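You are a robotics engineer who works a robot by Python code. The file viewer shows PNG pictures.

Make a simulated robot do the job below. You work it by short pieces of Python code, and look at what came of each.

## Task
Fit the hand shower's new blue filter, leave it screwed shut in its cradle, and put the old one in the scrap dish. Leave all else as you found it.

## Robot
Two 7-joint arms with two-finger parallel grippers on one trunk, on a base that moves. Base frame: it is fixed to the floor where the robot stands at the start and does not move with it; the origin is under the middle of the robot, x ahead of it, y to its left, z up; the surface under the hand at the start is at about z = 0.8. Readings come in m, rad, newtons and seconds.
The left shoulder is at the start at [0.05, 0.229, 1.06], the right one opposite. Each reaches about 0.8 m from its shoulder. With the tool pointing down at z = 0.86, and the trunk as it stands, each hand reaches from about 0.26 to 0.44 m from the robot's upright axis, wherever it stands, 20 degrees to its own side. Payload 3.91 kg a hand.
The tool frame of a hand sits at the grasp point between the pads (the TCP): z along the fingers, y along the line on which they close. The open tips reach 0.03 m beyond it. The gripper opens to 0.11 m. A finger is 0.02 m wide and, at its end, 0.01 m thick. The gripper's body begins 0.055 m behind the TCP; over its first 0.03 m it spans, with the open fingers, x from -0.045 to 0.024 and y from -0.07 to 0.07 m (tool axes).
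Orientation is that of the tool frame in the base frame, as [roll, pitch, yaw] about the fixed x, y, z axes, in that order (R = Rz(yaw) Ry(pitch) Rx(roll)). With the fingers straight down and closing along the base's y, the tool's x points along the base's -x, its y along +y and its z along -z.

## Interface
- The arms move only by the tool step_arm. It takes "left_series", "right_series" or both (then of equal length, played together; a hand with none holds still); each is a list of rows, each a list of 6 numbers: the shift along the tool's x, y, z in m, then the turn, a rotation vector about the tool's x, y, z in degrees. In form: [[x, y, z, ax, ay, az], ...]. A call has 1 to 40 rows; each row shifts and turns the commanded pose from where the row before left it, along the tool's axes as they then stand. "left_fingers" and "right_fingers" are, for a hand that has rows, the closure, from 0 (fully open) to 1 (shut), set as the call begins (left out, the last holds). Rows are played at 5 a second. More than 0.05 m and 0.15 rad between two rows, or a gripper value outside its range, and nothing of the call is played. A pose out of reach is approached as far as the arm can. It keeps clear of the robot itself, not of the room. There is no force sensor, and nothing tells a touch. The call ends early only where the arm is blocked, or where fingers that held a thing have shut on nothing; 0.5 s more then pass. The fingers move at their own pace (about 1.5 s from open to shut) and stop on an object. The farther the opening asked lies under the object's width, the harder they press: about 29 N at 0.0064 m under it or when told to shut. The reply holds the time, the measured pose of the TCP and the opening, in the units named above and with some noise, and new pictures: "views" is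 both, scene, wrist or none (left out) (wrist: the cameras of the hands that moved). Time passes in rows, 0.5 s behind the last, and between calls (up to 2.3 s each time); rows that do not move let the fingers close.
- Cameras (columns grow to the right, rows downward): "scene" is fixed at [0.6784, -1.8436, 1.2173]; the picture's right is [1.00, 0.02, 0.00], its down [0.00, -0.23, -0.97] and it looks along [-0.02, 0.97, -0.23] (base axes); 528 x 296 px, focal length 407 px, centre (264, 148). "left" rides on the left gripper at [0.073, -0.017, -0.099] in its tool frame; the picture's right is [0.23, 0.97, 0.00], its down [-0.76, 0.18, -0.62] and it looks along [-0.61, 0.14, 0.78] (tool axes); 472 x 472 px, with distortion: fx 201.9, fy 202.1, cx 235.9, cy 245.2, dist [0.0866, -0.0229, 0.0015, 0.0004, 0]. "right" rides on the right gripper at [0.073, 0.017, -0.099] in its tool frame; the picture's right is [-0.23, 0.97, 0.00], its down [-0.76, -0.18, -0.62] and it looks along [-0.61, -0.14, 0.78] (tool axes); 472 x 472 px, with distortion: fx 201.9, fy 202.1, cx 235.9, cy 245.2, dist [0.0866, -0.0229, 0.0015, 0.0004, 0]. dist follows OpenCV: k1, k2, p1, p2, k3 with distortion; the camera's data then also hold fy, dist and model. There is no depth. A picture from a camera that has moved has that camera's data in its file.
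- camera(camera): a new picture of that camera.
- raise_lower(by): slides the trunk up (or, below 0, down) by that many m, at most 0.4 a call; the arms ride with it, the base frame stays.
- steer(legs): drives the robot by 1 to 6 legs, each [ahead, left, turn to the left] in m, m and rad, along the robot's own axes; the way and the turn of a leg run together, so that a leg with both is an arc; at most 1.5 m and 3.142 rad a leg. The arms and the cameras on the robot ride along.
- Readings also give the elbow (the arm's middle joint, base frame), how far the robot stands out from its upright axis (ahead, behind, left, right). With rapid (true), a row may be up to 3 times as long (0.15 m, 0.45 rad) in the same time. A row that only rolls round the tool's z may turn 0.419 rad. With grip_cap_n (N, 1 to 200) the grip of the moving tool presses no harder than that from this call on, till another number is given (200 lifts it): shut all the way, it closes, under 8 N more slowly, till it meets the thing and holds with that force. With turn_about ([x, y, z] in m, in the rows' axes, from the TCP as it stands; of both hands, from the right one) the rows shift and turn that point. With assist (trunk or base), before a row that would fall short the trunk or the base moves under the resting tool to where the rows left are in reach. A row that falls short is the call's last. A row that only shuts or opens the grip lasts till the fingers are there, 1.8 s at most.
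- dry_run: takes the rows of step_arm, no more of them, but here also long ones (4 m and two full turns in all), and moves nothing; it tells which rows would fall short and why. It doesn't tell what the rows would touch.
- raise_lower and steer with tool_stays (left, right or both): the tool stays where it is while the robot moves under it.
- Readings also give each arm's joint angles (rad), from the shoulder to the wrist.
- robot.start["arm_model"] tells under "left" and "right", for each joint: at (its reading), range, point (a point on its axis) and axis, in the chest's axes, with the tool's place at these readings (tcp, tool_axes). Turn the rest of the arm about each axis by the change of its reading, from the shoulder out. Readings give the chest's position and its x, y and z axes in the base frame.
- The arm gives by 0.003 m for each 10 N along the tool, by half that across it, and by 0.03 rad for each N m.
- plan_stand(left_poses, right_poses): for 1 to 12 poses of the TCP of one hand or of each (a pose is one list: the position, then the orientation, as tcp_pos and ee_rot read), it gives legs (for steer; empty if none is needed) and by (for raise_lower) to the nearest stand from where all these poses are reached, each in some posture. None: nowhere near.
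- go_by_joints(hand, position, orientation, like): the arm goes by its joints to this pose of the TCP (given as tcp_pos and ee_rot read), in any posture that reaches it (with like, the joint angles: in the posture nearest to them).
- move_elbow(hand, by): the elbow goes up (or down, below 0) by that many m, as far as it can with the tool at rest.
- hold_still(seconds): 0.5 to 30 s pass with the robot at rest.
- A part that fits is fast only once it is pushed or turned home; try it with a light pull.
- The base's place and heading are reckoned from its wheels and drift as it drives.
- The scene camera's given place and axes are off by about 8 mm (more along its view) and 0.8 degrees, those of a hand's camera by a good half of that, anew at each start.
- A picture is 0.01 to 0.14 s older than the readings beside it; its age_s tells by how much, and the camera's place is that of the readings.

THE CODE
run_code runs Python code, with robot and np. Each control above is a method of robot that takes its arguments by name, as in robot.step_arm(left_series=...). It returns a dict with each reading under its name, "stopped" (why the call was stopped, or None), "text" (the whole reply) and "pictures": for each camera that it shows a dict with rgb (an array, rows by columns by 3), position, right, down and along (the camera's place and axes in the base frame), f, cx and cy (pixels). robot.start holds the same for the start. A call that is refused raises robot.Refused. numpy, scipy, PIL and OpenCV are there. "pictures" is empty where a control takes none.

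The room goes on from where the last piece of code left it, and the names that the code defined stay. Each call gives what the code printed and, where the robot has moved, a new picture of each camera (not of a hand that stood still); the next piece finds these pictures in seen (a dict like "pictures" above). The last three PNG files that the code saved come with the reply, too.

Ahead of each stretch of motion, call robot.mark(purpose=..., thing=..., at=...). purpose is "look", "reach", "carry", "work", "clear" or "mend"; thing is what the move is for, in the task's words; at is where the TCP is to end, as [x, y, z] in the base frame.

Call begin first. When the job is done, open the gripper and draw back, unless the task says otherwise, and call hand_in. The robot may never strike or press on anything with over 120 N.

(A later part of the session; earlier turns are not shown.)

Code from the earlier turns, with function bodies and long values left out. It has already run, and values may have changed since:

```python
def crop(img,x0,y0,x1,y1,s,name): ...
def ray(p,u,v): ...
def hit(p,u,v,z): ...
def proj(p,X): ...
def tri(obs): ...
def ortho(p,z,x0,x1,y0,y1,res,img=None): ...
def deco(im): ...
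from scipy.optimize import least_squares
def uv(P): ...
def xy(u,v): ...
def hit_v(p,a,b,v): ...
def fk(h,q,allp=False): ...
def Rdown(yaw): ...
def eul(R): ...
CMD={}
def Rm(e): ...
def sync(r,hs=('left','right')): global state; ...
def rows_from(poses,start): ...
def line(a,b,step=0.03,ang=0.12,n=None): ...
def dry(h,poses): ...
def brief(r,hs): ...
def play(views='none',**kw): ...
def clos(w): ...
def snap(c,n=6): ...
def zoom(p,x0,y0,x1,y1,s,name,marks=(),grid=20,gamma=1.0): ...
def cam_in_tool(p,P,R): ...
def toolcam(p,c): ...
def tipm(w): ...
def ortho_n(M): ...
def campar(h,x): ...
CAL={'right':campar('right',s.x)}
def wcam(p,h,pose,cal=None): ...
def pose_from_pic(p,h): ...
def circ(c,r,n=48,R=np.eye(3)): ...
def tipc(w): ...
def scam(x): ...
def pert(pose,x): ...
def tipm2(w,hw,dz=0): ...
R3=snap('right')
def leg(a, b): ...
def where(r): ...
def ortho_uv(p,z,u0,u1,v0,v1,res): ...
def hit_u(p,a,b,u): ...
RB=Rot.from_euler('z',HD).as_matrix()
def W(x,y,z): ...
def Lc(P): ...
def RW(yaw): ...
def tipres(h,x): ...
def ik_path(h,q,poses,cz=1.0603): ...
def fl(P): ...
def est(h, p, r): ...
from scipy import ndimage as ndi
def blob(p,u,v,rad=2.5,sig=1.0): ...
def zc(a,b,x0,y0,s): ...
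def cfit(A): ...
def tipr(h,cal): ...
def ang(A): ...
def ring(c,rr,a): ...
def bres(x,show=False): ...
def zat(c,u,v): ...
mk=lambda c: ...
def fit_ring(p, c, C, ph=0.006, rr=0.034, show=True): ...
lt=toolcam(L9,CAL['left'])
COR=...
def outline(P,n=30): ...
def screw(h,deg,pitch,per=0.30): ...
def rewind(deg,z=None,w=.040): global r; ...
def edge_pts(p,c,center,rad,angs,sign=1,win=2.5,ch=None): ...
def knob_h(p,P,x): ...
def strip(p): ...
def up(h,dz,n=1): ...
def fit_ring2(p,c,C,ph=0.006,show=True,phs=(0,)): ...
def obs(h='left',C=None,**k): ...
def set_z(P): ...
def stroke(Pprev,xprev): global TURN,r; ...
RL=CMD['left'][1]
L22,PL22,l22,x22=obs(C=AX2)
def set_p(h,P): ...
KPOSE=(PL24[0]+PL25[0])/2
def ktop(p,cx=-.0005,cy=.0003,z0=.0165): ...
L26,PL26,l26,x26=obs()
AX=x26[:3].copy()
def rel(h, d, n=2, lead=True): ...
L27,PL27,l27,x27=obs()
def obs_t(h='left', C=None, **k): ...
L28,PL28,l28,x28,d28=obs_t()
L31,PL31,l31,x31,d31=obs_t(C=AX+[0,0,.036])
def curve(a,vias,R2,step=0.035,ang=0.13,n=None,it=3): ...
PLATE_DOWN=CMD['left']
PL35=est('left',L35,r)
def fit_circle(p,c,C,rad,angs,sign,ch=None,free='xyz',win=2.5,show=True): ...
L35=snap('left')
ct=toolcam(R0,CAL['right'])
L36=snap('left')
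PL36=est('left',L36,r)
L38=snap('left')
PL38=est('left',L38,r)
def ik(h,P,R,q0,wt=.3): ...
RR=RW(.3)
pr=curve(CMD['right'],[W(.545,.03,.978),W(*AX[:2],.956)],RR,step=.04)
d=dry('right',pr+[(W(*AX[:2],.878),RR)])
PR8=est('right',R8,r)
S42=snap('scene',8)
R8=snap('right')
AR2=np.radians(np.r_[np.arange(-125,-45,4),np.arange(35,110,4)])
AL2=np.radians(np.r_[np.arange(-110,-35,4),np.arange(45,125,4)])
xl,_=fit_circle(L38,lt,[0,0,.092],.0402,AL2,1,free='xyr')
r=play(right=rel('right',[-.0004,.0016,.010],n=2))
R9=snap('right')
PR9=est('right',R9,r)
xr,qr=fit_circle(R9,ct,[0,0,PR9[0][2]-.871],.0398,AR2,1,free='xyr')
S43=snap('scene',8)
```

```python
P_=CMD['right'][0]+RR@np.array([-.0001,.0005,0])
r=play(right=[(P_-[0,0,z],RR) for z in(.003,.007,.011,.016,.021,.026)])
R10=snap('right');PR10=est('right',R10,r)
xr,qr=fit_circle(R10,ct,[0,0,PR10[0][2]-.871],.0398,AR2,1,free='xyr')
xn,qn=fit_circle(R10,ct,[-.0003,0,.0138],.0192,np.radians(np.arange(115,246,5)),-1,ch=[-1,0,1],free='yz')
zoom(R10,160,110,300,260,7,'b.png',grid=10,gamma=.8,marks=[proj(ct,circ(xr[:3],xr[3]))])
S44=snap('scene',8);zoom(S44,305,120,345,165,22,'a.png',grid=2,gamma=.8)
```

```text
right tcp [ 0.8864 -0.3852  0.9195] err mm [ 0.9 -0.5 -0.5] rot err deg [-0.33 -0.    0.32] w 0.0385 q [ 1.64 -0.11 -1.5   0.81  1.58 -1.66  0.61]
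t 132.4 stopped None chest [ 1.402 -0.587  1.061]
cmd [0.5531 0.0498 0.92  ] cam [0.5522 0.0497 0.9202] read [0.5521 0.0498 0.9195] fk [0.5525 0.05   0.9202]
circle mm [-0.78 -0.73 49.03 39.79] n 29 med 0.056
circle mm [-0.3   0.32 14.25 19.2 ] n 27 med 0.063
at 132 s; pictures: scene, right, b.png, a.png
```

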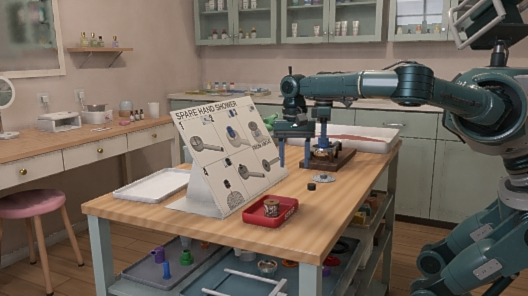

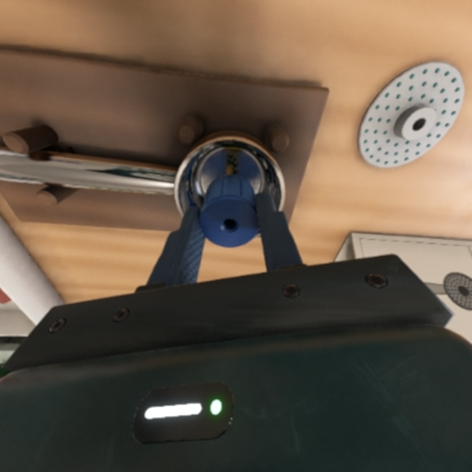

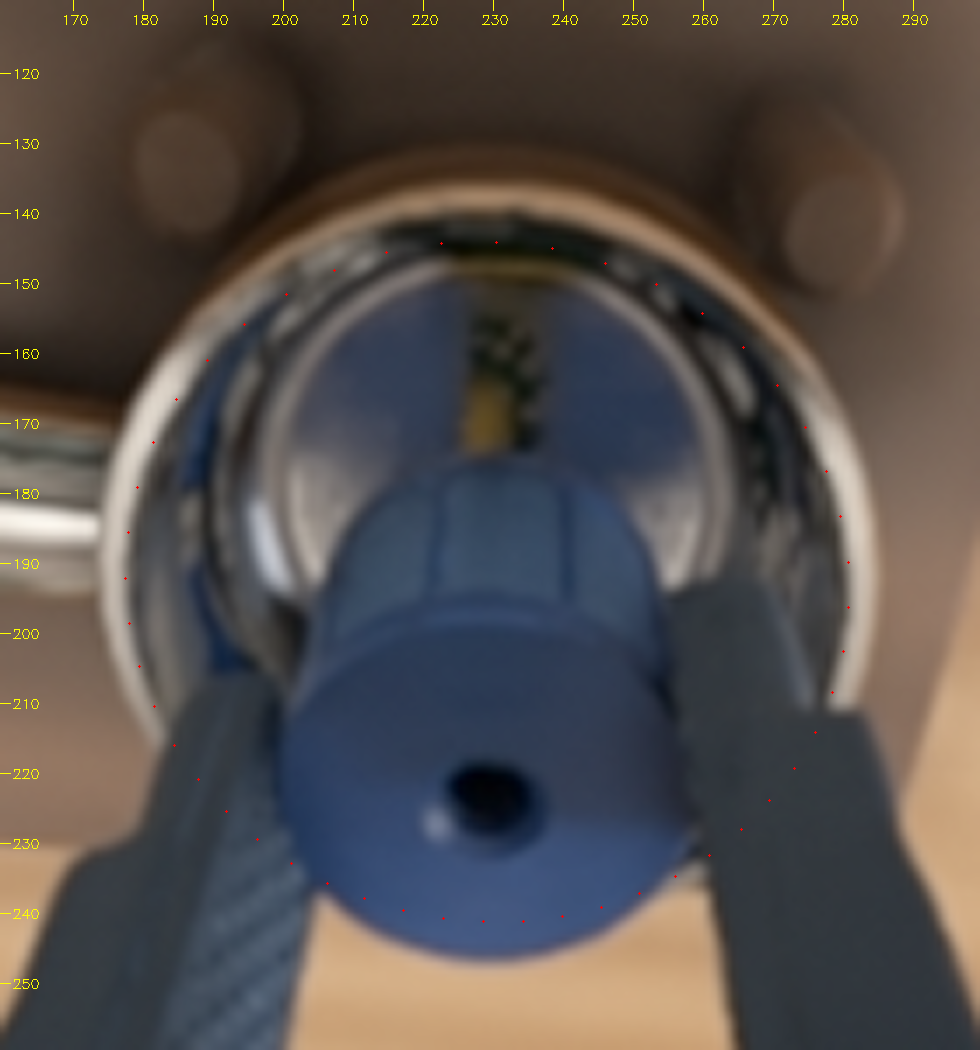

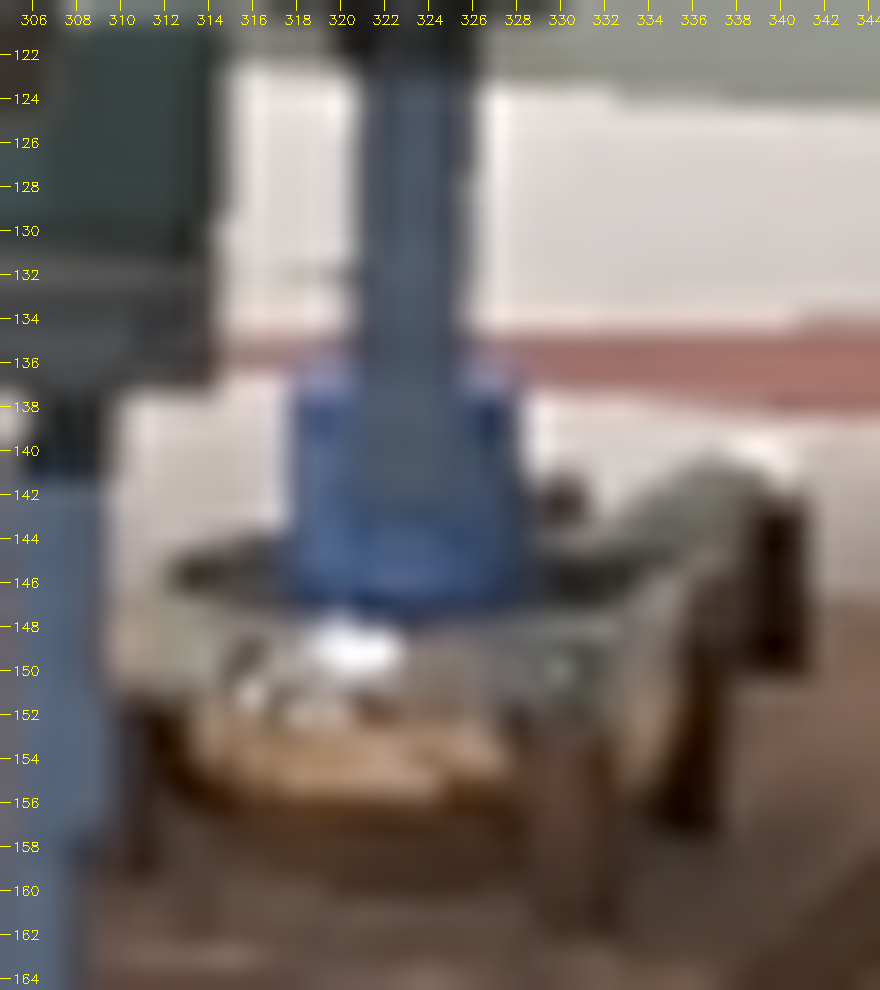

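```python
P_=CMD['right'][0]+RR@np.array([-.0002,-.0005,0])
r=play(right=[(P_-[0,0,z],RR) for z in(.007,.016,.025,.033,.038,.041)])
R11=snap('right');PR11=est('right',R11,r)
xr,qr=fit_circle(R11,ct,[0,0,PR11[0][2]-.871],.0398,np.radians(np.r_[np.arange(-80,-25,4),np.arange(25,80,4),np.arange(155,205,4)]),1,free='xyz')
xn,qn=fit_circle(R11,ct,[-.0003,0,.0138],.0192,np.radians(np.arange(115,246,5)),-1,ch=[-1,0,1],free='yz')
zoom(R11,150,130,310,290,6,'b.png',grid=10,gamma=.7,marks=[proj(ct,circ(xr[:3],xr[3])),proj(ct,circ([-.0003,0,.0138],.0192))])
S45=snap('scene',8);zoom(S45,305,120,345,165,22,'a.png',grid=2,gamma=.8)
```

```text
right tcp [ 0.887  -0.3851  0.8826] err mm [ 1.6 -1.   3.6] rot err deg [-0.28  0.28  0.21] w 0.0384 q [ 1.59 -0.1  -1.56  0.83  1.58 -1.58  0.62]
t 134.0 stopped None chest [ 1.402 -0.587  1.061]
cmd [0.5535 0.0493 0.879 ] cam [0.5523 0.0491 0.8817] read [0.5516 0.0495 0.8826] fk [0.5526 0.0495 0.8811]
circle mm [-1.15 -0.29 10.1  39.8 ] n 31 med 0.113
circle mm [-0.3  -0.09 13.83 19.2 ] n 23 med 0.252
at 134 s; pictures: scene, right, b.png, a.png
```

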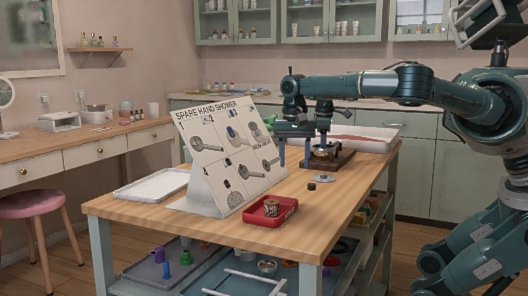

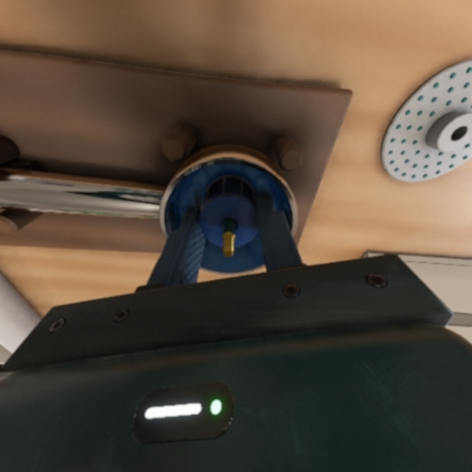

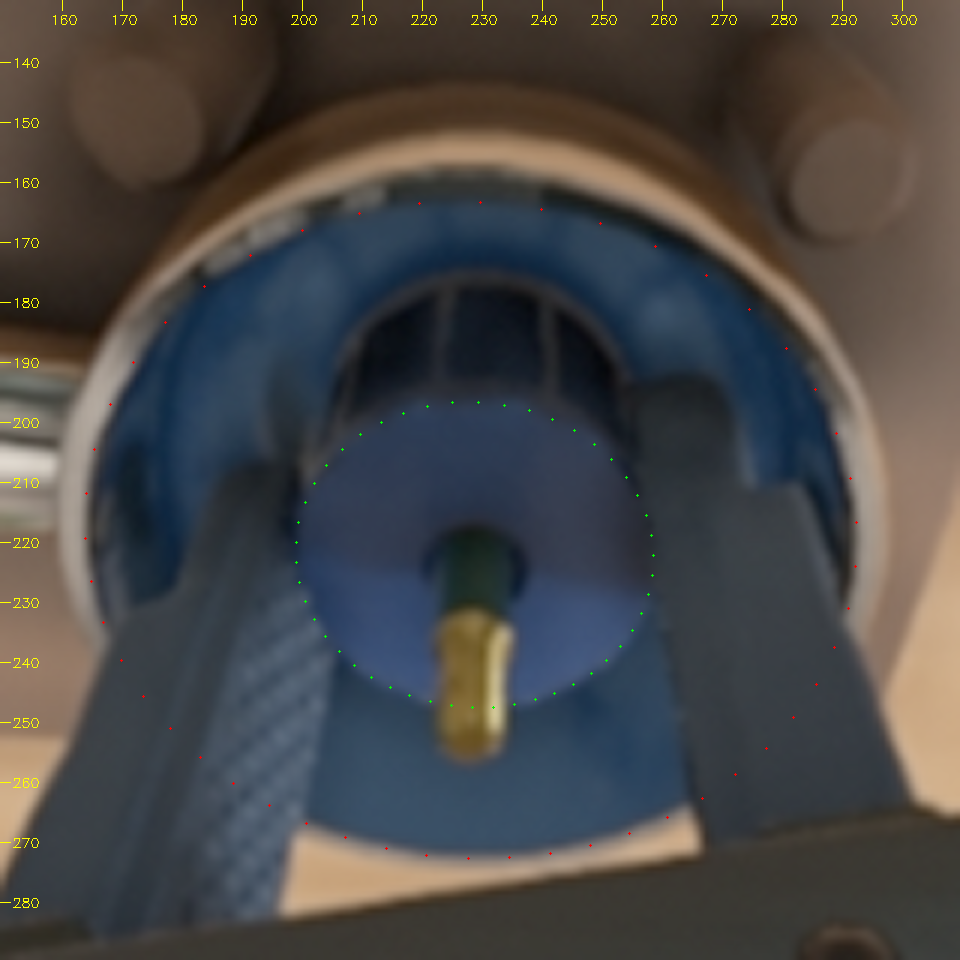

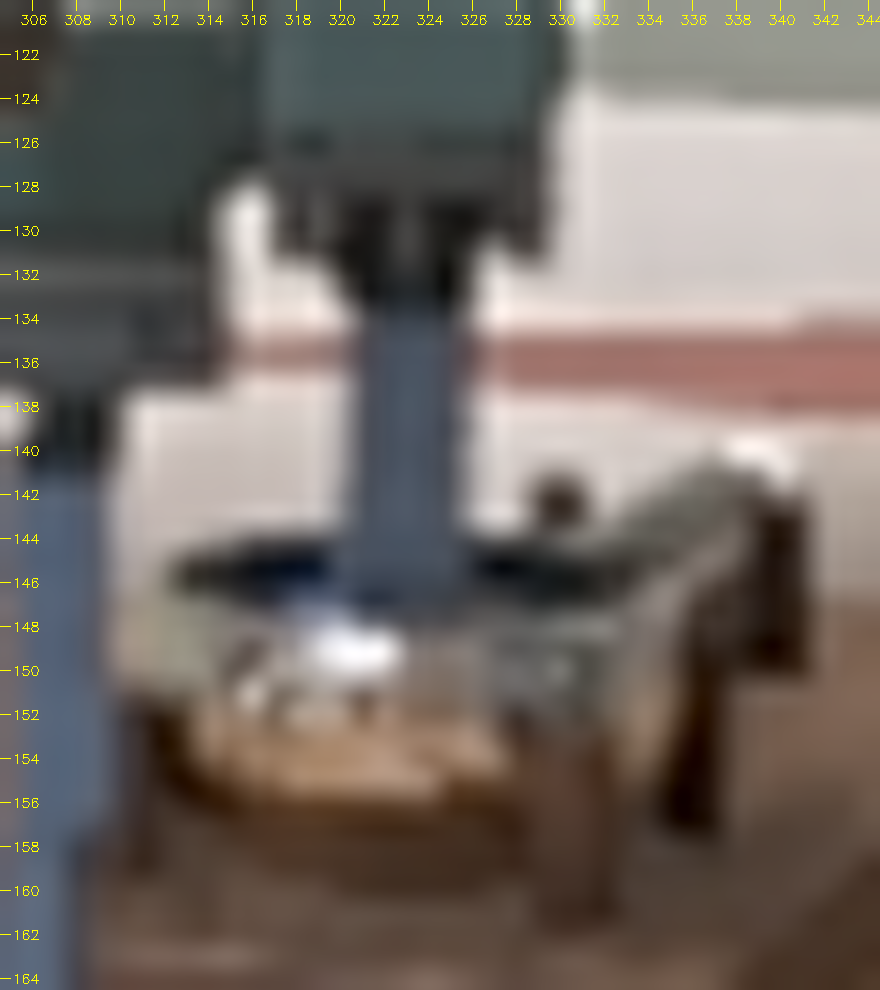

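```python
robot.mark(purpose='clear',thing='new blue filter',at=fl(W(*AX[:2],.94)))
r=play(right=up('right',.002)+up('right',.002),right_fingers=clos(.0455))
R12=snap('right')
P_=CMD['right'][0]
r=play(right=curve(CMD['right'],[P_+[0,0,.055]],RR,n=4))
R13=snap('right')
PD=Lc(PLATE_DOWN[0]);print(PD,Lc(CMD['left'][0]))
CMD['left']=(W(.5117,.4312,.9305),RL)
tp=W(.5002,.2030,.858)
robot.mark(purpose='reach',thing='face plate of the hand shower',at=fl(W(.5002,.203,.835)))
pl=curve(CMD['left'],[W(.502,.215,.915),tp],RL,n=13)
pr=curve(CMD['right'],[W(.545,.02,.975),W(.45,-.27,.99)],RR,n=13)
print(min(np.linalg.norm(a[0]-b[0]) for a,b in zip(pl,pr)))
r=play(left=pl,right=pr,left_fingers=clos(.046))
L42,PL42,l42,x42,d42=obs_t(C=[.5004,.2026,.803])
zoom(R12,150,130,310,290,5,'a.png',grid=10,gamma=.7);zoom(R13,150,110,310,270,5,'b.png',grid=10,gamma=.7)
```

```text
right tcp [ 0.886  -0.3843  0.8801] err mm [ 0.6 -0.2 -0.9] rot err deg [-0.17 -0.15  0.26] w 0.045 q [ 1.58 -0.1  -1.56  0.82  1.58 -1.59  0.62]
t 134.7 stopped None chest [ 1.402 -0.587  1.06 ]
right tcp [ 0.8839 -0.3836  0.9361] err mm [-1.5  0.5  0.1] rot err deg [-0.17 -0.15  0.26] w 0.045 q [ 1.67 -0.12 -1.5   0.78  1.6  -1.68  0.6 ]
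t 136.0 stopped None chest [ 1.402 -0.587  1.061]
[0.5    0.205  0.8365] [0.51 0.43 0.93]
0.3814973453827069
left tcp [ 0.8643 -0.5446  0.8593] err mm [0.1 0.8 1.3] rot err deg [ 0.04 -0.15 -0.3 ] w 0.0454 q [ 1.91  0.66 -2.09  1.61 -1.31  1.26  2.78]
right tcp [ 1.1205 -0.1456  0.9881] err mm [-0.5 -0.6 -1.9] rot err deg [-0.17 -0.15  0.26] w 0.045 q [ 1.74  0.95 -1.41  1.76  1.73 -1.84  0.54]
t 139.2 stopped None chest [ 1.402 -0.587  1.06 ]
ring [0.4991 0.2029 0.8026] phase deg -0.32 n 20 med 0.09
pose [0.4986 0.2034 0.8598] ring in tool [-0.0006  0.0005  0.0571]
at 139 s; pictures: scene, right, left, a.png, b.png
```

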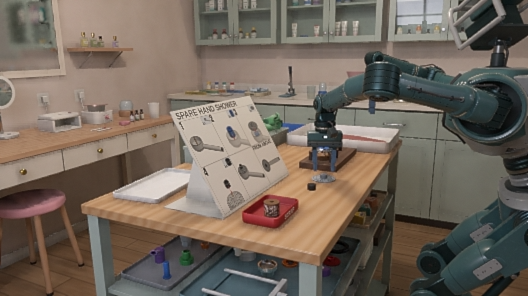

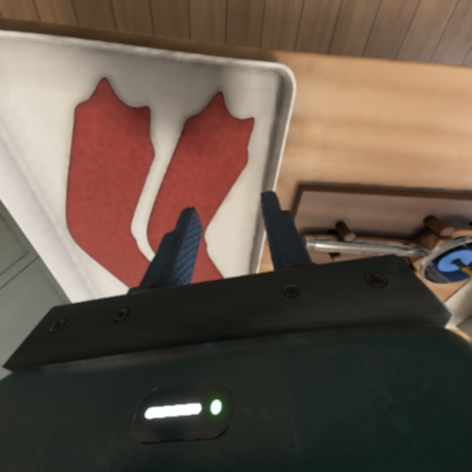

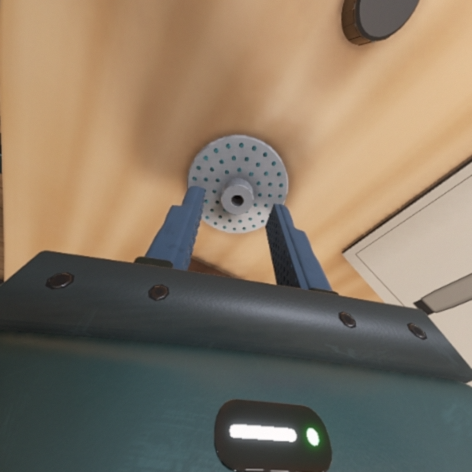

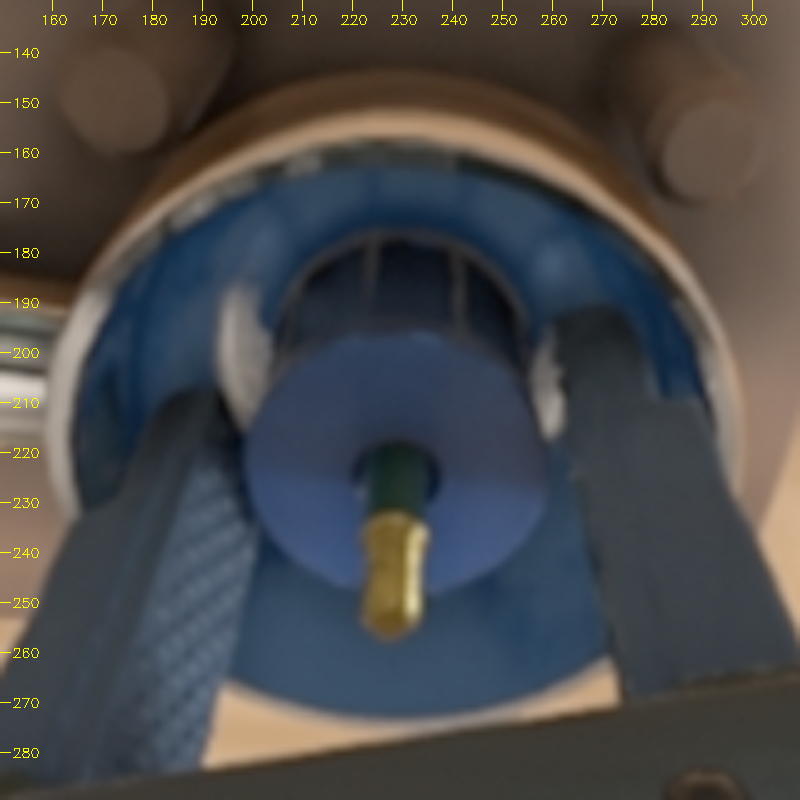

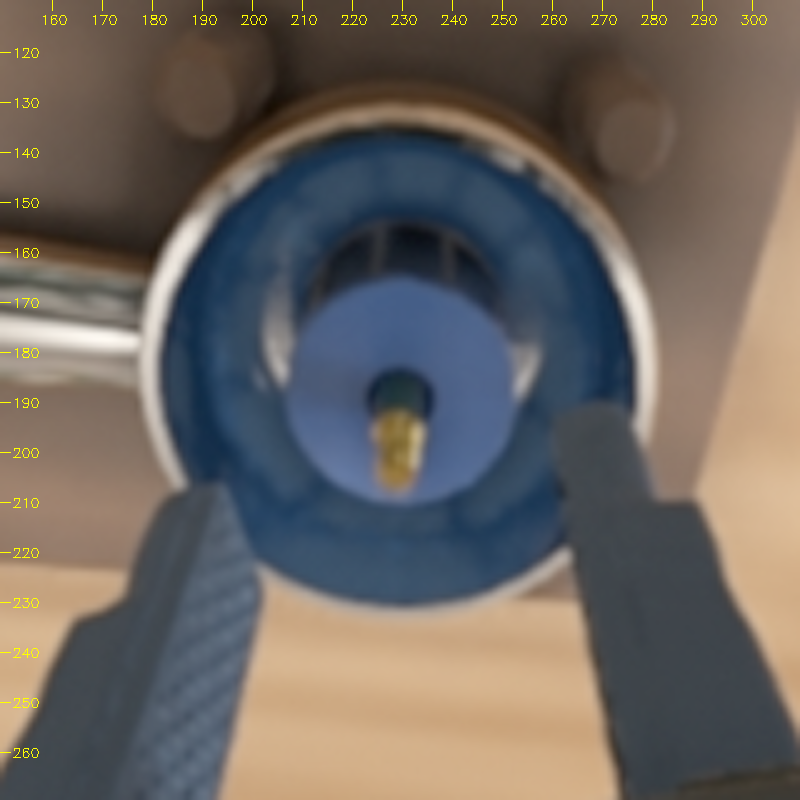

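```python
L42,PL42,l42,x42,d42=obs_t(C=[.5004,.2026,.803])
r=play(left=curve(CMD['left'],[CMD['left'][0]+RL@(d42-[-.0005,.0003,.0333])],RL,n=3))
r=play(left=[CMD['left']],left_fingers=1.0)
L43,PL43,l43,x43,d43=obs_t(C=[.5004,.2026,.803])
AXN=np.array([.5527,.0484]);off=RB.T@RL@np.array([d43[0],d43[1],0])
tgt=AXN-off[:2]
if abs(r['left_grip_width']-.0225)<.002:
    robot.mark(purpose='carry',thing='face plate of the hand shower',at=fl(W(*tgt,.904)))
    r=play(left=curve(CMD['left'],[W(.502,.2,.945),W(.54,.08,.957),W(*tgt,.952),W(*tgt,.939)],RL))
```

```text
ring [0.4991 0.2029 0.8026] phase deg -0.31 n 20 med 0.09
pose [0.4986 0.2034 0.8598] ring in tool [-0.0006  0.0005  0.0571]
left tcp [ 0.8644 -0.5449  0.8355] err mm [0.4 0.3 1.3] rot err deg [ 0.04 -0.15 -0.3 ] w 0.0454 q [ 1.86  0.65 -2.1   1.61 -1.34  1.22  2.79]
t 140.2 stopped None chest [ 1.402 -0.587  1.06 ]
left tcp [ 0.8644 -0.5451  0.8349] err mm [0.4 0.1 0.7] rot err deg [ 0.17 -0.05 -0.3 ] w 0.0227 q [ 1.86  0.66 -2.1   1.61 -1.34  1.22  2.79]
t 140.9 stopped None chest [ 1.402 -0.587  1.06 ]
ring [0.4997 0.2054 0.8013] phase deg -0.23 n 18 med 0.1
pose [0.499  0.2063 0.8345] ring in tool [-0.0011  0.0003  0.0332]
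left tcp [ 0.8892 -0.3837  0.9386] err mm [ 2.5  1.  -0.4] rot err deg [-0.   -0.03 -0.3 ] w 0.0227 q [ 1.92  0.18 -1.94  1.14 -1.13  1.44  2.81]
t 143.5 stopped None chest [ 1.402 -0.588  1.06 ]
at 144 s; pictures: scene, left
```

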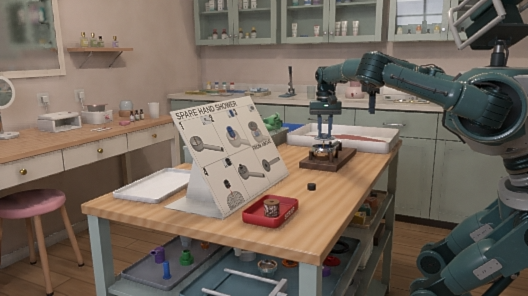

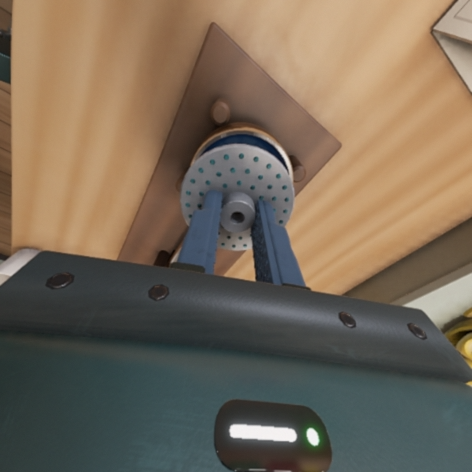

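```python
def cradle_pose(p,P,show=False):
    # refine the tool pose (x,y,z,yaw) against the cradle's top edges
    g=ndi.gaussian_filter(p['rgb'].astype(float).mean(2),.7);x=np.zeros(4)
    segs=[(COR[1],COR[2],.04,.96),(COR[1],COR[0],.02,.55),(COR[2],COR[3],.02,.55)];cen=COR.mean(0)
    pose=lambda x:pert(P,np.r_[x[:3],0,0,x[3]])
    for win in(5,2):
        c=wcam(p,'left',pose(x));ob=[]
        for a,b,t0,t1 in segs:
            e=(b-a)/np.linalg.norm(b-a);n3=np.array([e[1],-e[0],0]);n3*=np.sign(n3@(a-cen))
            for t in np.linspace(t0,t1,30):
                X=a+(b-a)*t;q=proj(c,X)[0]
                if not(6<q[0]<466 and 6<q[1]<245) or np.hypot(q[0]-237,q[1]-195)<66 or(q[1]>200 and 150<q[0]<325):continue
                tq=proj(c,X+e*.001)[0]-q;n=np.array([tq[1],-tq[0]]);n/=np.linalg.norm(n);n*=np.sign(n@(proj(c,X+n3*.001)[0]-q))
                ts=np.arange(-win,win+.01,.05);v=ndi.map_coordinates(g,[q[1]+ts*n[1],q[0]+ts*n[0]],order=3,prefilter=False)
                ob.append((q+ts[np.argmax(np.gradient(v))]*n,a,n3))
        rays=np.array([ray(lt,*o[0])[1] for o in ob]);A=np.array([o[1] for o in ob]);N=np.array([o[2] for o in ob])
        def f(x):
            Pp,Rp=pose(x);o=Pp+Rp@CAL['left'][0];d=rays@Rp.T;H=o+d*((cen[2]-o[2])/d[:,2])[:,None]
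            return np.r_[((H-A)*N).sum(1)*1e3]
        s=least_squares(f,x,loss='cauchy',f_scale=.3,x_scale=.001);x=s.x
    if show: print('cradle fit',x,len(ob),np.median(np.abs(s.fun)))
    return pose(x)
for n,p_,P_,d_ in(('22',L22,PL22,[-.0004,.001,.0858]),('26',L26,PL26,[.0026,.0017,.0516]),('28',L28,PL27,[-.0026,.0002,.0341]),('35',L35,PL35,[-.0005,.00075,.0615]),('36',L36,PL36,[.00043,-.00068,.01327])):
    Pc=cradle_pose(p_,P_,True);print(n,'axis',Lc(Pc[0]+Pc[1]@np.array(d_)))
L44,PL44,l44,x44,d44=obs_t(C=[.5515,.048,.904])
Pc=cradle_pose(L44,PL44,True);print('plate centre now',Lc(Pc[0]+Pc[1]@d44))
Pc=cradle_pose(L31,PL31,True);print('plate centre when lifted off',Lc(Pc[0]+Pc[1]@d31))
AT=np.radians(np.arange(-62,45,3))
for p_,z in((L31,.0722),(L44,.068)): xr,_=fit_circle(p_,lt,[-.001,.001,z],.0402,AT,1,free='xy',win=3.5)
zoom(L44,160,100,320,260,6,'b.png',grid=10,gamma=.8,marks=[proj(lt,circ(xr[:3],xr[3]))])
S46=snap('scene',8);zoom(S46,305,120,345,165,22,'a.png',grid=2,gamma=.8)
```

```text
cradle fit [-0.0007 -0.0004 -0.0064  0.0008] 68 0.06066922726835969
22 axis [0.5537 0.049  0.8649]
cradle fit [-0.001  -0.0012 -0.005  -0.0006] 70 0.040809713443730466
26 axis [0.5536 0.0491 0.8658]
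cradle fit [-0.001  -0.0008 -0.0047 -0.    ] 68 0.03626642928666185
28 axis [0.5536 0.0489 0.866 ]
cradle fit [-0.0011 -0.0011 -0.0048  0.0001] 69 0.048549239941107075
35 axis [0.5536 0.049  0.8648]
cradle fit [-0.0008 -0.0006 -0.0041 -0.0012] 64 0.0260731256376363
36 axis [0.5535 0.0489 0.8662]
ring [0.5488 0.0476 0.9071] phase deg -0.26 n 18 med 0.09
pose [0.5483 0.0486 0.9403] ring in tool [-0.0011  0.0003  0.0332]
cradle fit [-0.0019  0.     -0.007   0.0018] 69 0.05226000825073185
plate centre now [0.5505 0.0485 0.9001]
cradle fit [-0.      0.001  -0.0061  0.0003] 68 0.04343531673034473
plate centre when lifted off [0.5535 0.0486 0.9035]
circle mm [-2.39  0.5  72.2  40.2 ] n 36 med 0.047
circle mm [-0.61  1.52 68.   40.2 ] n 35 med 0.242
at 144 s; pictures: b.png, a.png
```

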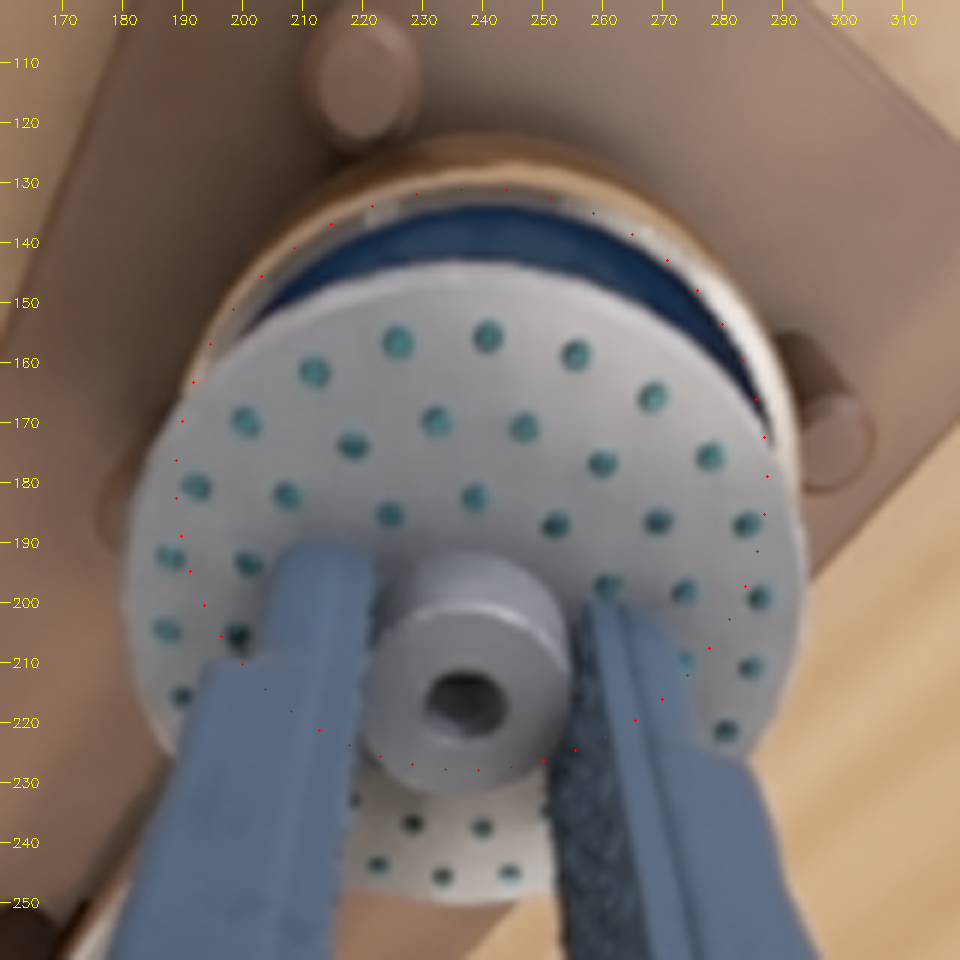

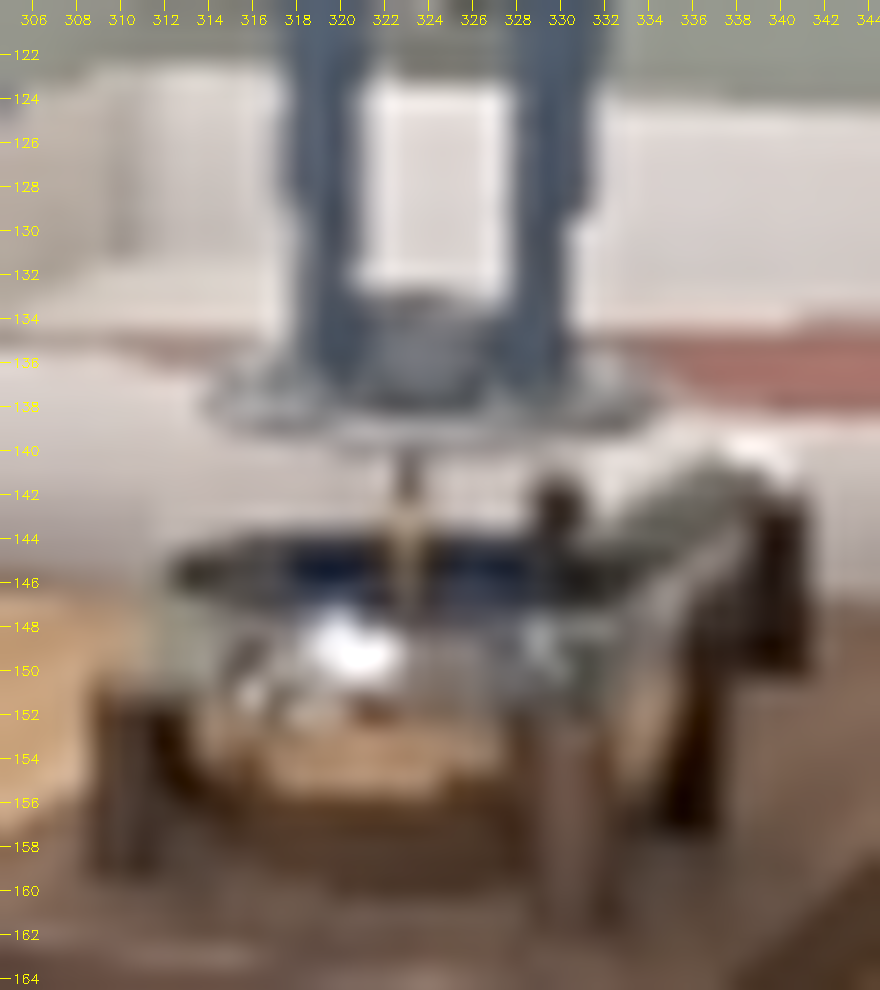

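```python
r=play(left=line(CMD['left'],(CMD['left'][0]+RB@np.array([.0031,.0005,-.003]),RL),n=2))
def held_plate():
    p=snap('left');P=pose_from_pic(p,'left');c=wcam(p,'left',P)
    x=fit_ring2(p,c,Lc(P[0]+P[1]@d44)-[0,0,.002],ph=-.005,show=False);d=P[1].T@(W(*x[:3])-P[0])
    Pc=cradle_pose(p,P);print('plate in tool',d,'centre',Lc(Pc[0]+Pc[1]@d),'tcp',Lc(Pc[0]))
    a=Pc[1].T@(W(.5536,.049,.8653)-Pc[0])
    xr,_=fit_circle(p,lt,a,.0402,AT,1,ch=[1,0,0],free='xy',win=1.5,show=False);print('rim centre',Lc(Pc[0]+Pc[1]@xr[:3]))
    zoom(p,160,100,320,260,6,'b.png',grid=10,gamma=.8,marks=[proj(lt,circ(a,.0402))])
    return p,Pc,d
L45,PC45,d45=held_plate()
S47=snap('scene',8);zoom(S47,305,120,345,165,22,'a.png',grid=2,gamma=.8)
```

```text
left tcp [ 0.8848 -0.3834  0.9362] err mm [1.1 0.4 0.2] rot err deg [-0.01 -0.15 -0.3 ] w 0.0227 q [ 1.9   0.17 -1.95  1.12 -1.13  1.45  2.8 ]
t 144.2 stopped None chest [ 1.402 -0.588  1.06 ]
plate in tool [-0.0011  0.0003  0.0332] centre [0.5541 0.0489 0.8975] tcp [0.5535 0.0498 0.9307]
rim centre [0.5535 0.0489 0.8653]
at 144 s; pictures: scene, left, b.png, a.png
```

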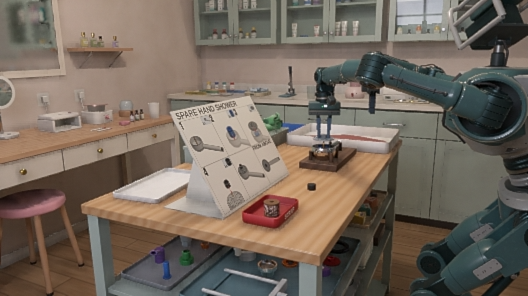

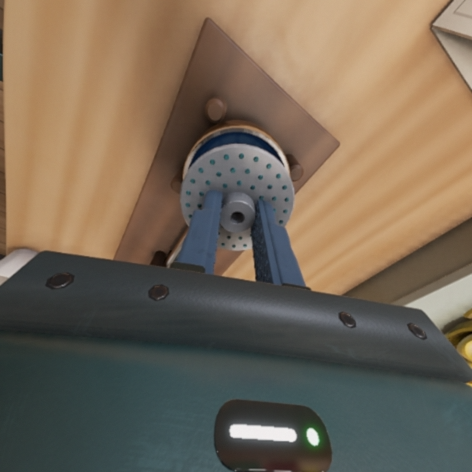

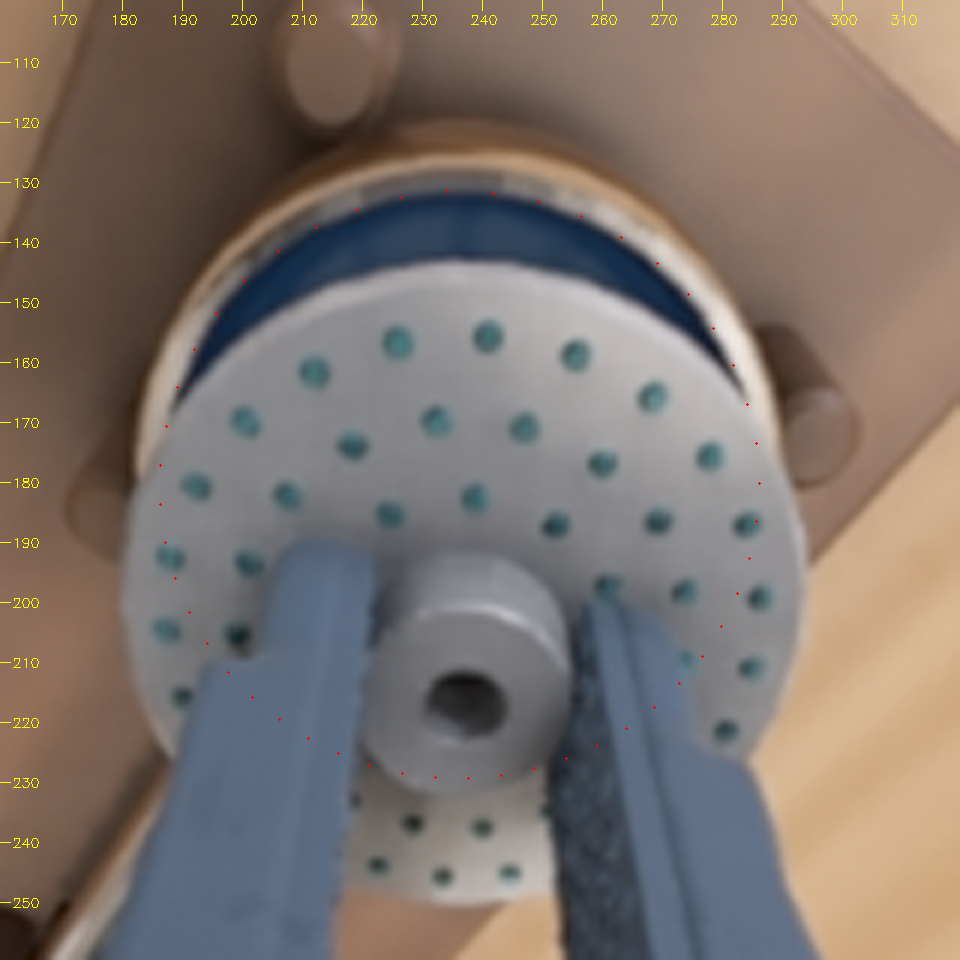

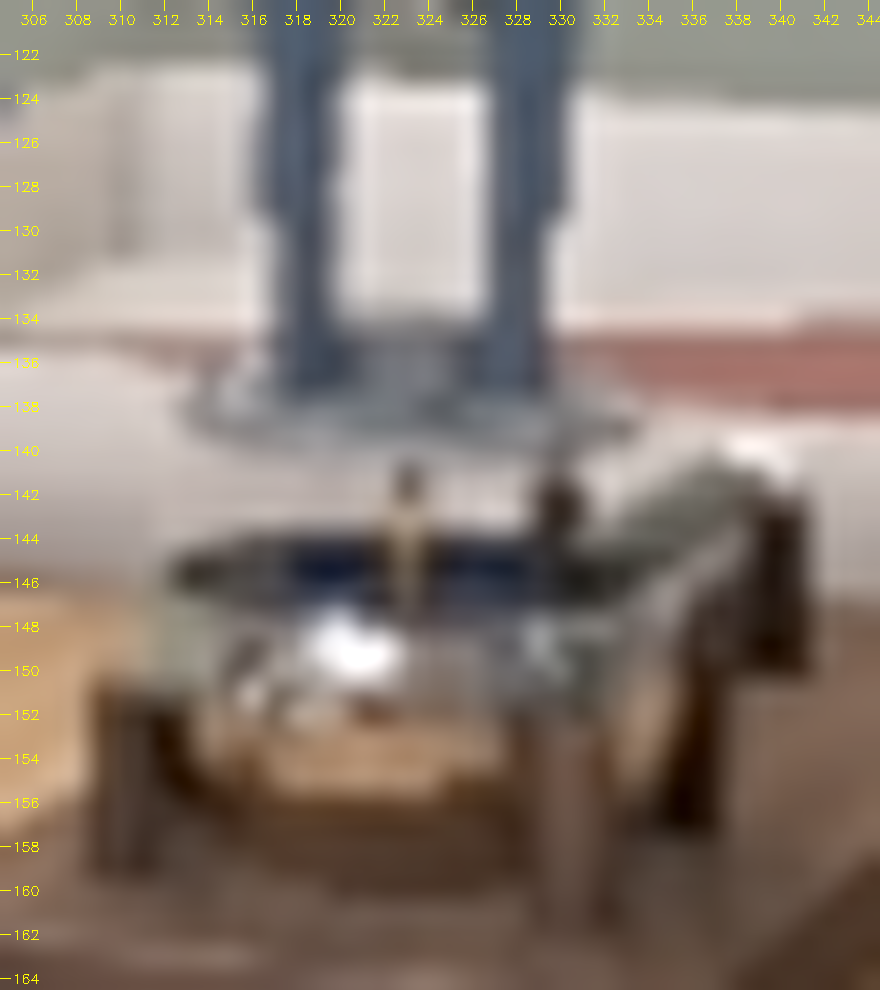

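```python
P_=CMD['left'][0]+RB@np.array([-.0004,0,0])
r=play(left=[(P_-[0,0,z],RL) for z in(.003,.006,.009,.012)])
L46,PC46,d46=held_plate()
```

```text
left tcp [ 0.8866 -0.3829  0.9232] err mm [ 2.6  1.  -0.8] rot err deg [-0.01 -0.15 -0.3 ] w 0.0227 q [ 1.89  0.18 -1.96  1.13 -1.14  1.42  2.8 ]
t 145.3 stopped None chest [ 1.402 -0.588  1.06 ]
plate in tool [-0.0011  0.0003  0.0332] centre [0.5535 0.0492 0.8851] tcp [0.5529 0.0501 0.9183]
rim centre [0.5535 0.0488 0.8653]
at 145 s; pictures: scene, left, b.png
```

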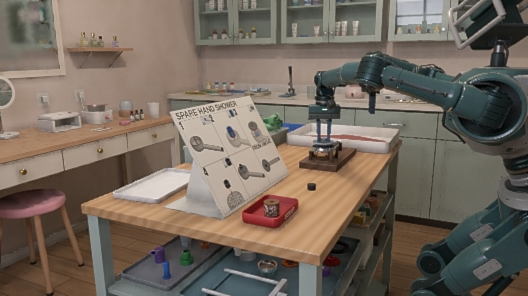

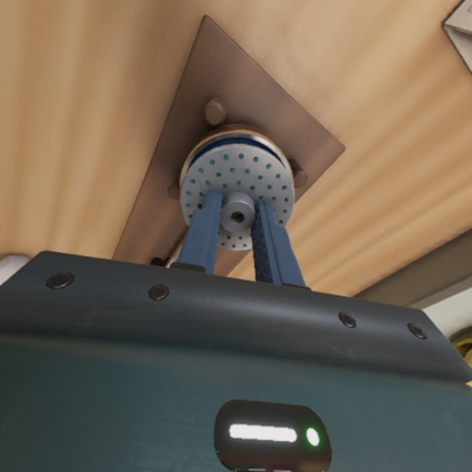

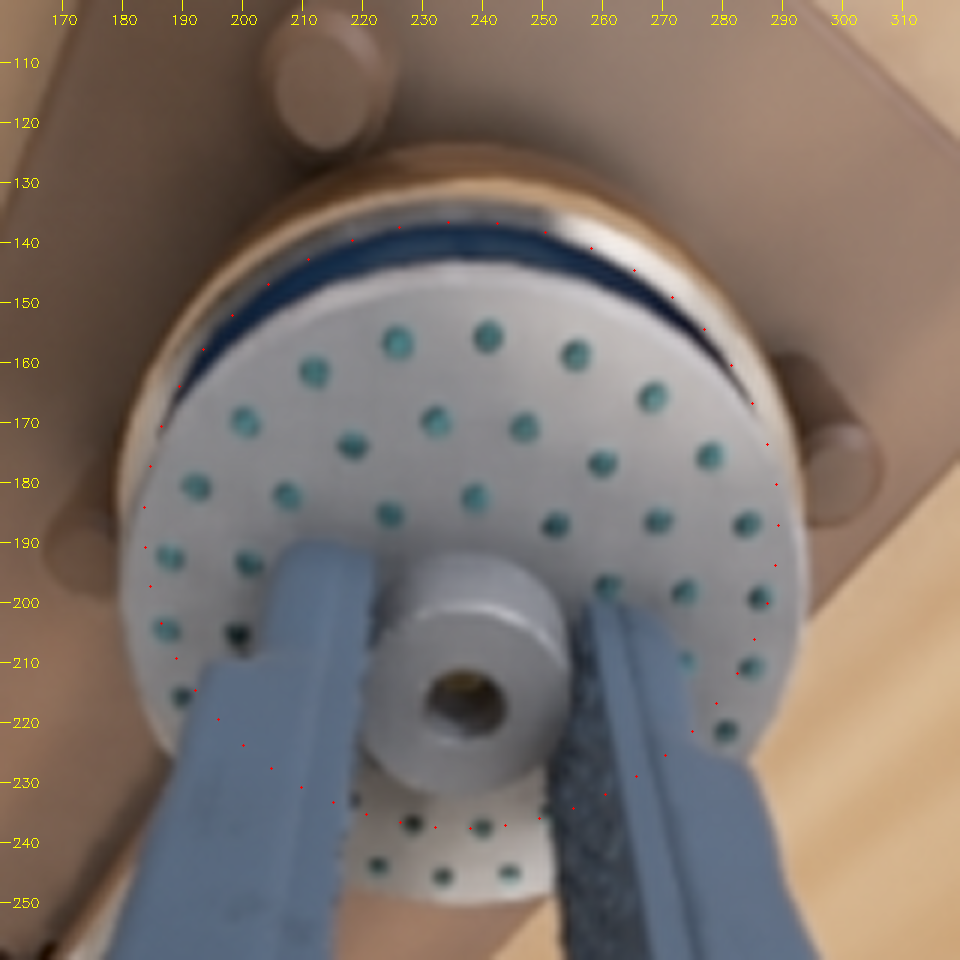

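```python
P_=CMD['left'][0]
r=play(left=[(P_-[0,0,z],RL) for z in(.004,.008,.012,.016,.019,.0215)])
L47,PC47,d47=held_plate()
zoom(L47,160,130,320,270,7,'b.png',grid=10,gamma=.8)
S48=snap('scene',8);zoom(S48,305,120,345,165,22,'a.png',grid=2,gamma=.8)
```

```text
left tcp [ 0.8846 -0.3831  0.9046] err mm [0.6 0.8 2.1] rot err deg [-0.   -0.03 -0.3 ] w 0.0227 q [ 1.86  0.18 -1.97  1.14 -1.16  1.39  2.81]
t 146.9 stopped None chest [ 1.403 -0.588  1.06 ]
plate in tool [-0.0011  0.0003  0.0332] centre [0.5539 0.0497 0.8662] tcp [0.5533 0.0506 0.8994]
rim centre [0.5534 0.049  0.8653]
at 147 s; pictures: scene, left, b.png, a.png
```

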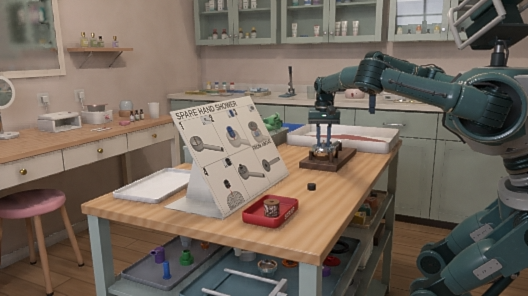

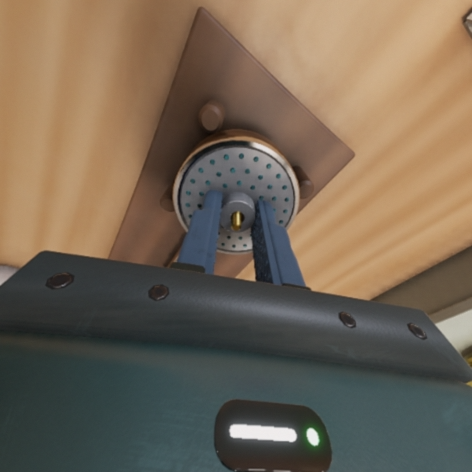

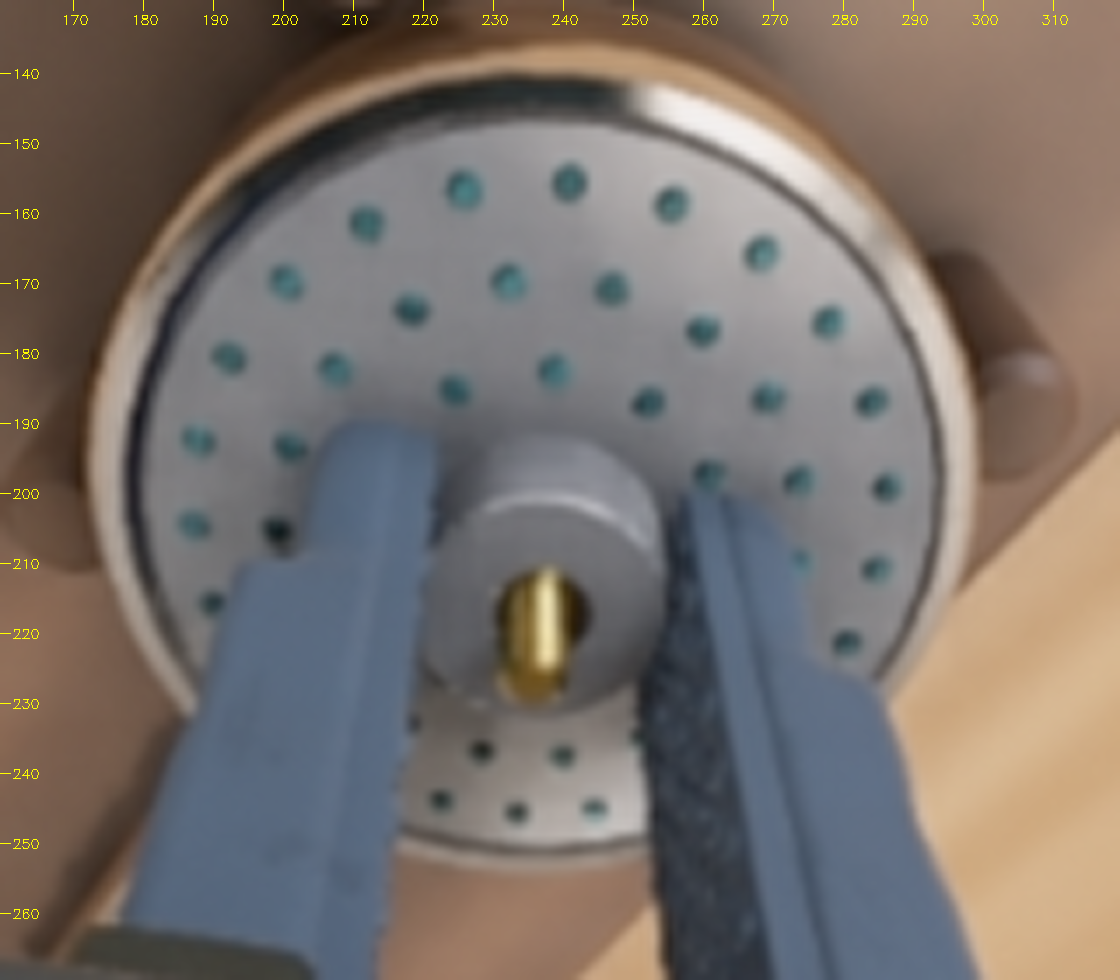

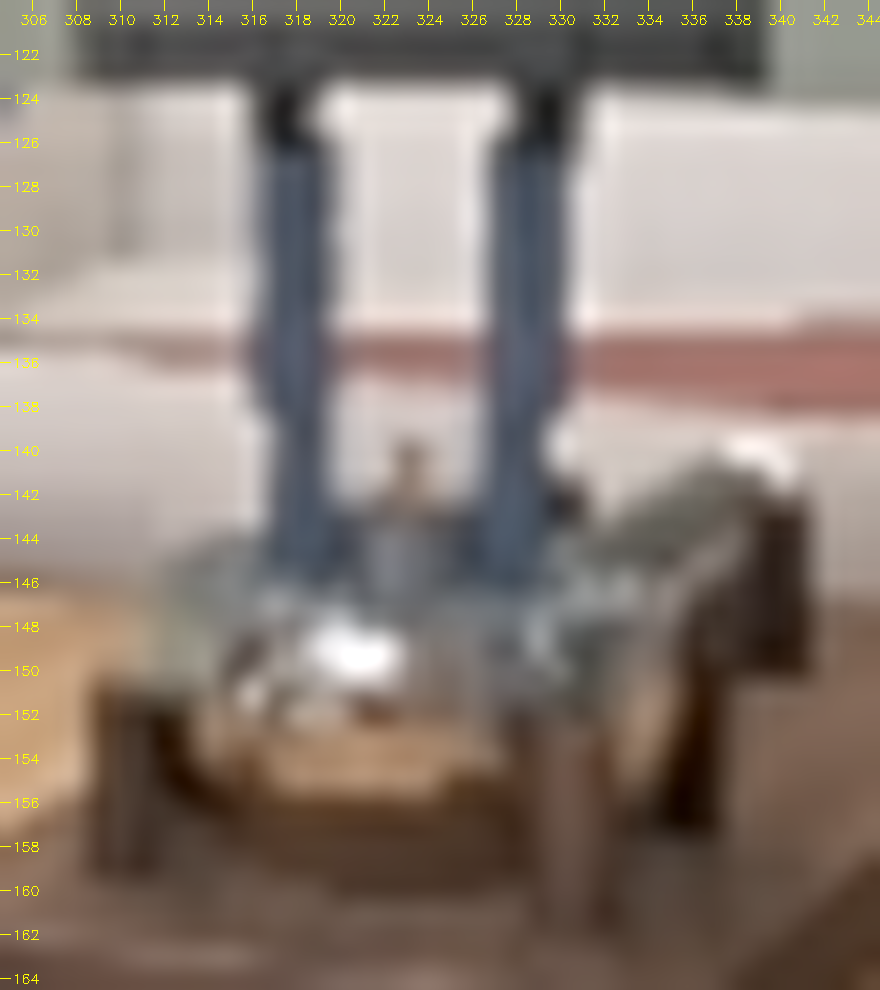

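```python
robot.mark(purpose='clear',thing='face plate of the hand shower',at=fl(CMD['left'][0]+[0,0,.002]))
r=play(left=up('left',.002)*2,left_fingers=clos(.046))
L48,PC48,d48=held_plate()
KL=Lc(KPOSE);print(KL)
CMD['left']=(W(.5529,.0495,CMD['left'][0][2]),RL)
robot.mark(purpose='reach',thing='screw knob of the hand shower',at=fl(KPOSE))
r=play(left=curve(CMD['left'],[W(.553,.05,.955),W(.53,.17,.96),W(*KL[:2],.92),W(*KL[:2],.856)],RL))
```

```text
left tcp [ 0.8846 -0.3831  0.9046] err mm [0.6 0.8 0.1] rot err deg [-0.   -0.03 -0.3 ] w 0.0458 q [ 1.86  0.18 -1.97  1.14 -1.16  1.39  2.81]
t 147.5 stopped None chest [ 1.403 -0.588  1.06 ]
plate in tool [-0.001   0.0003  0.0332] centre [0.5539 0.0497 0.8661] tcp [0.5533 0.0506 0.8993]
rim centre [0.5534 0.049  0.8653]
[0.5009 0.3158 0.8318]
left tcp [ 0.8125 -0.6444  0.8555] err mm [-0.4  1.5 -0.5] rot err deg [-0.   -0.03 -0.3 ] w 0.0458 q [ 1.92  0.89 -2.13  1.57 -1.34  1.3   2.52]
t 151.3 stopped None chest [ 1.403 -0.588  1.06 ]
at 151 s; pictures: scene, left, b.png
```

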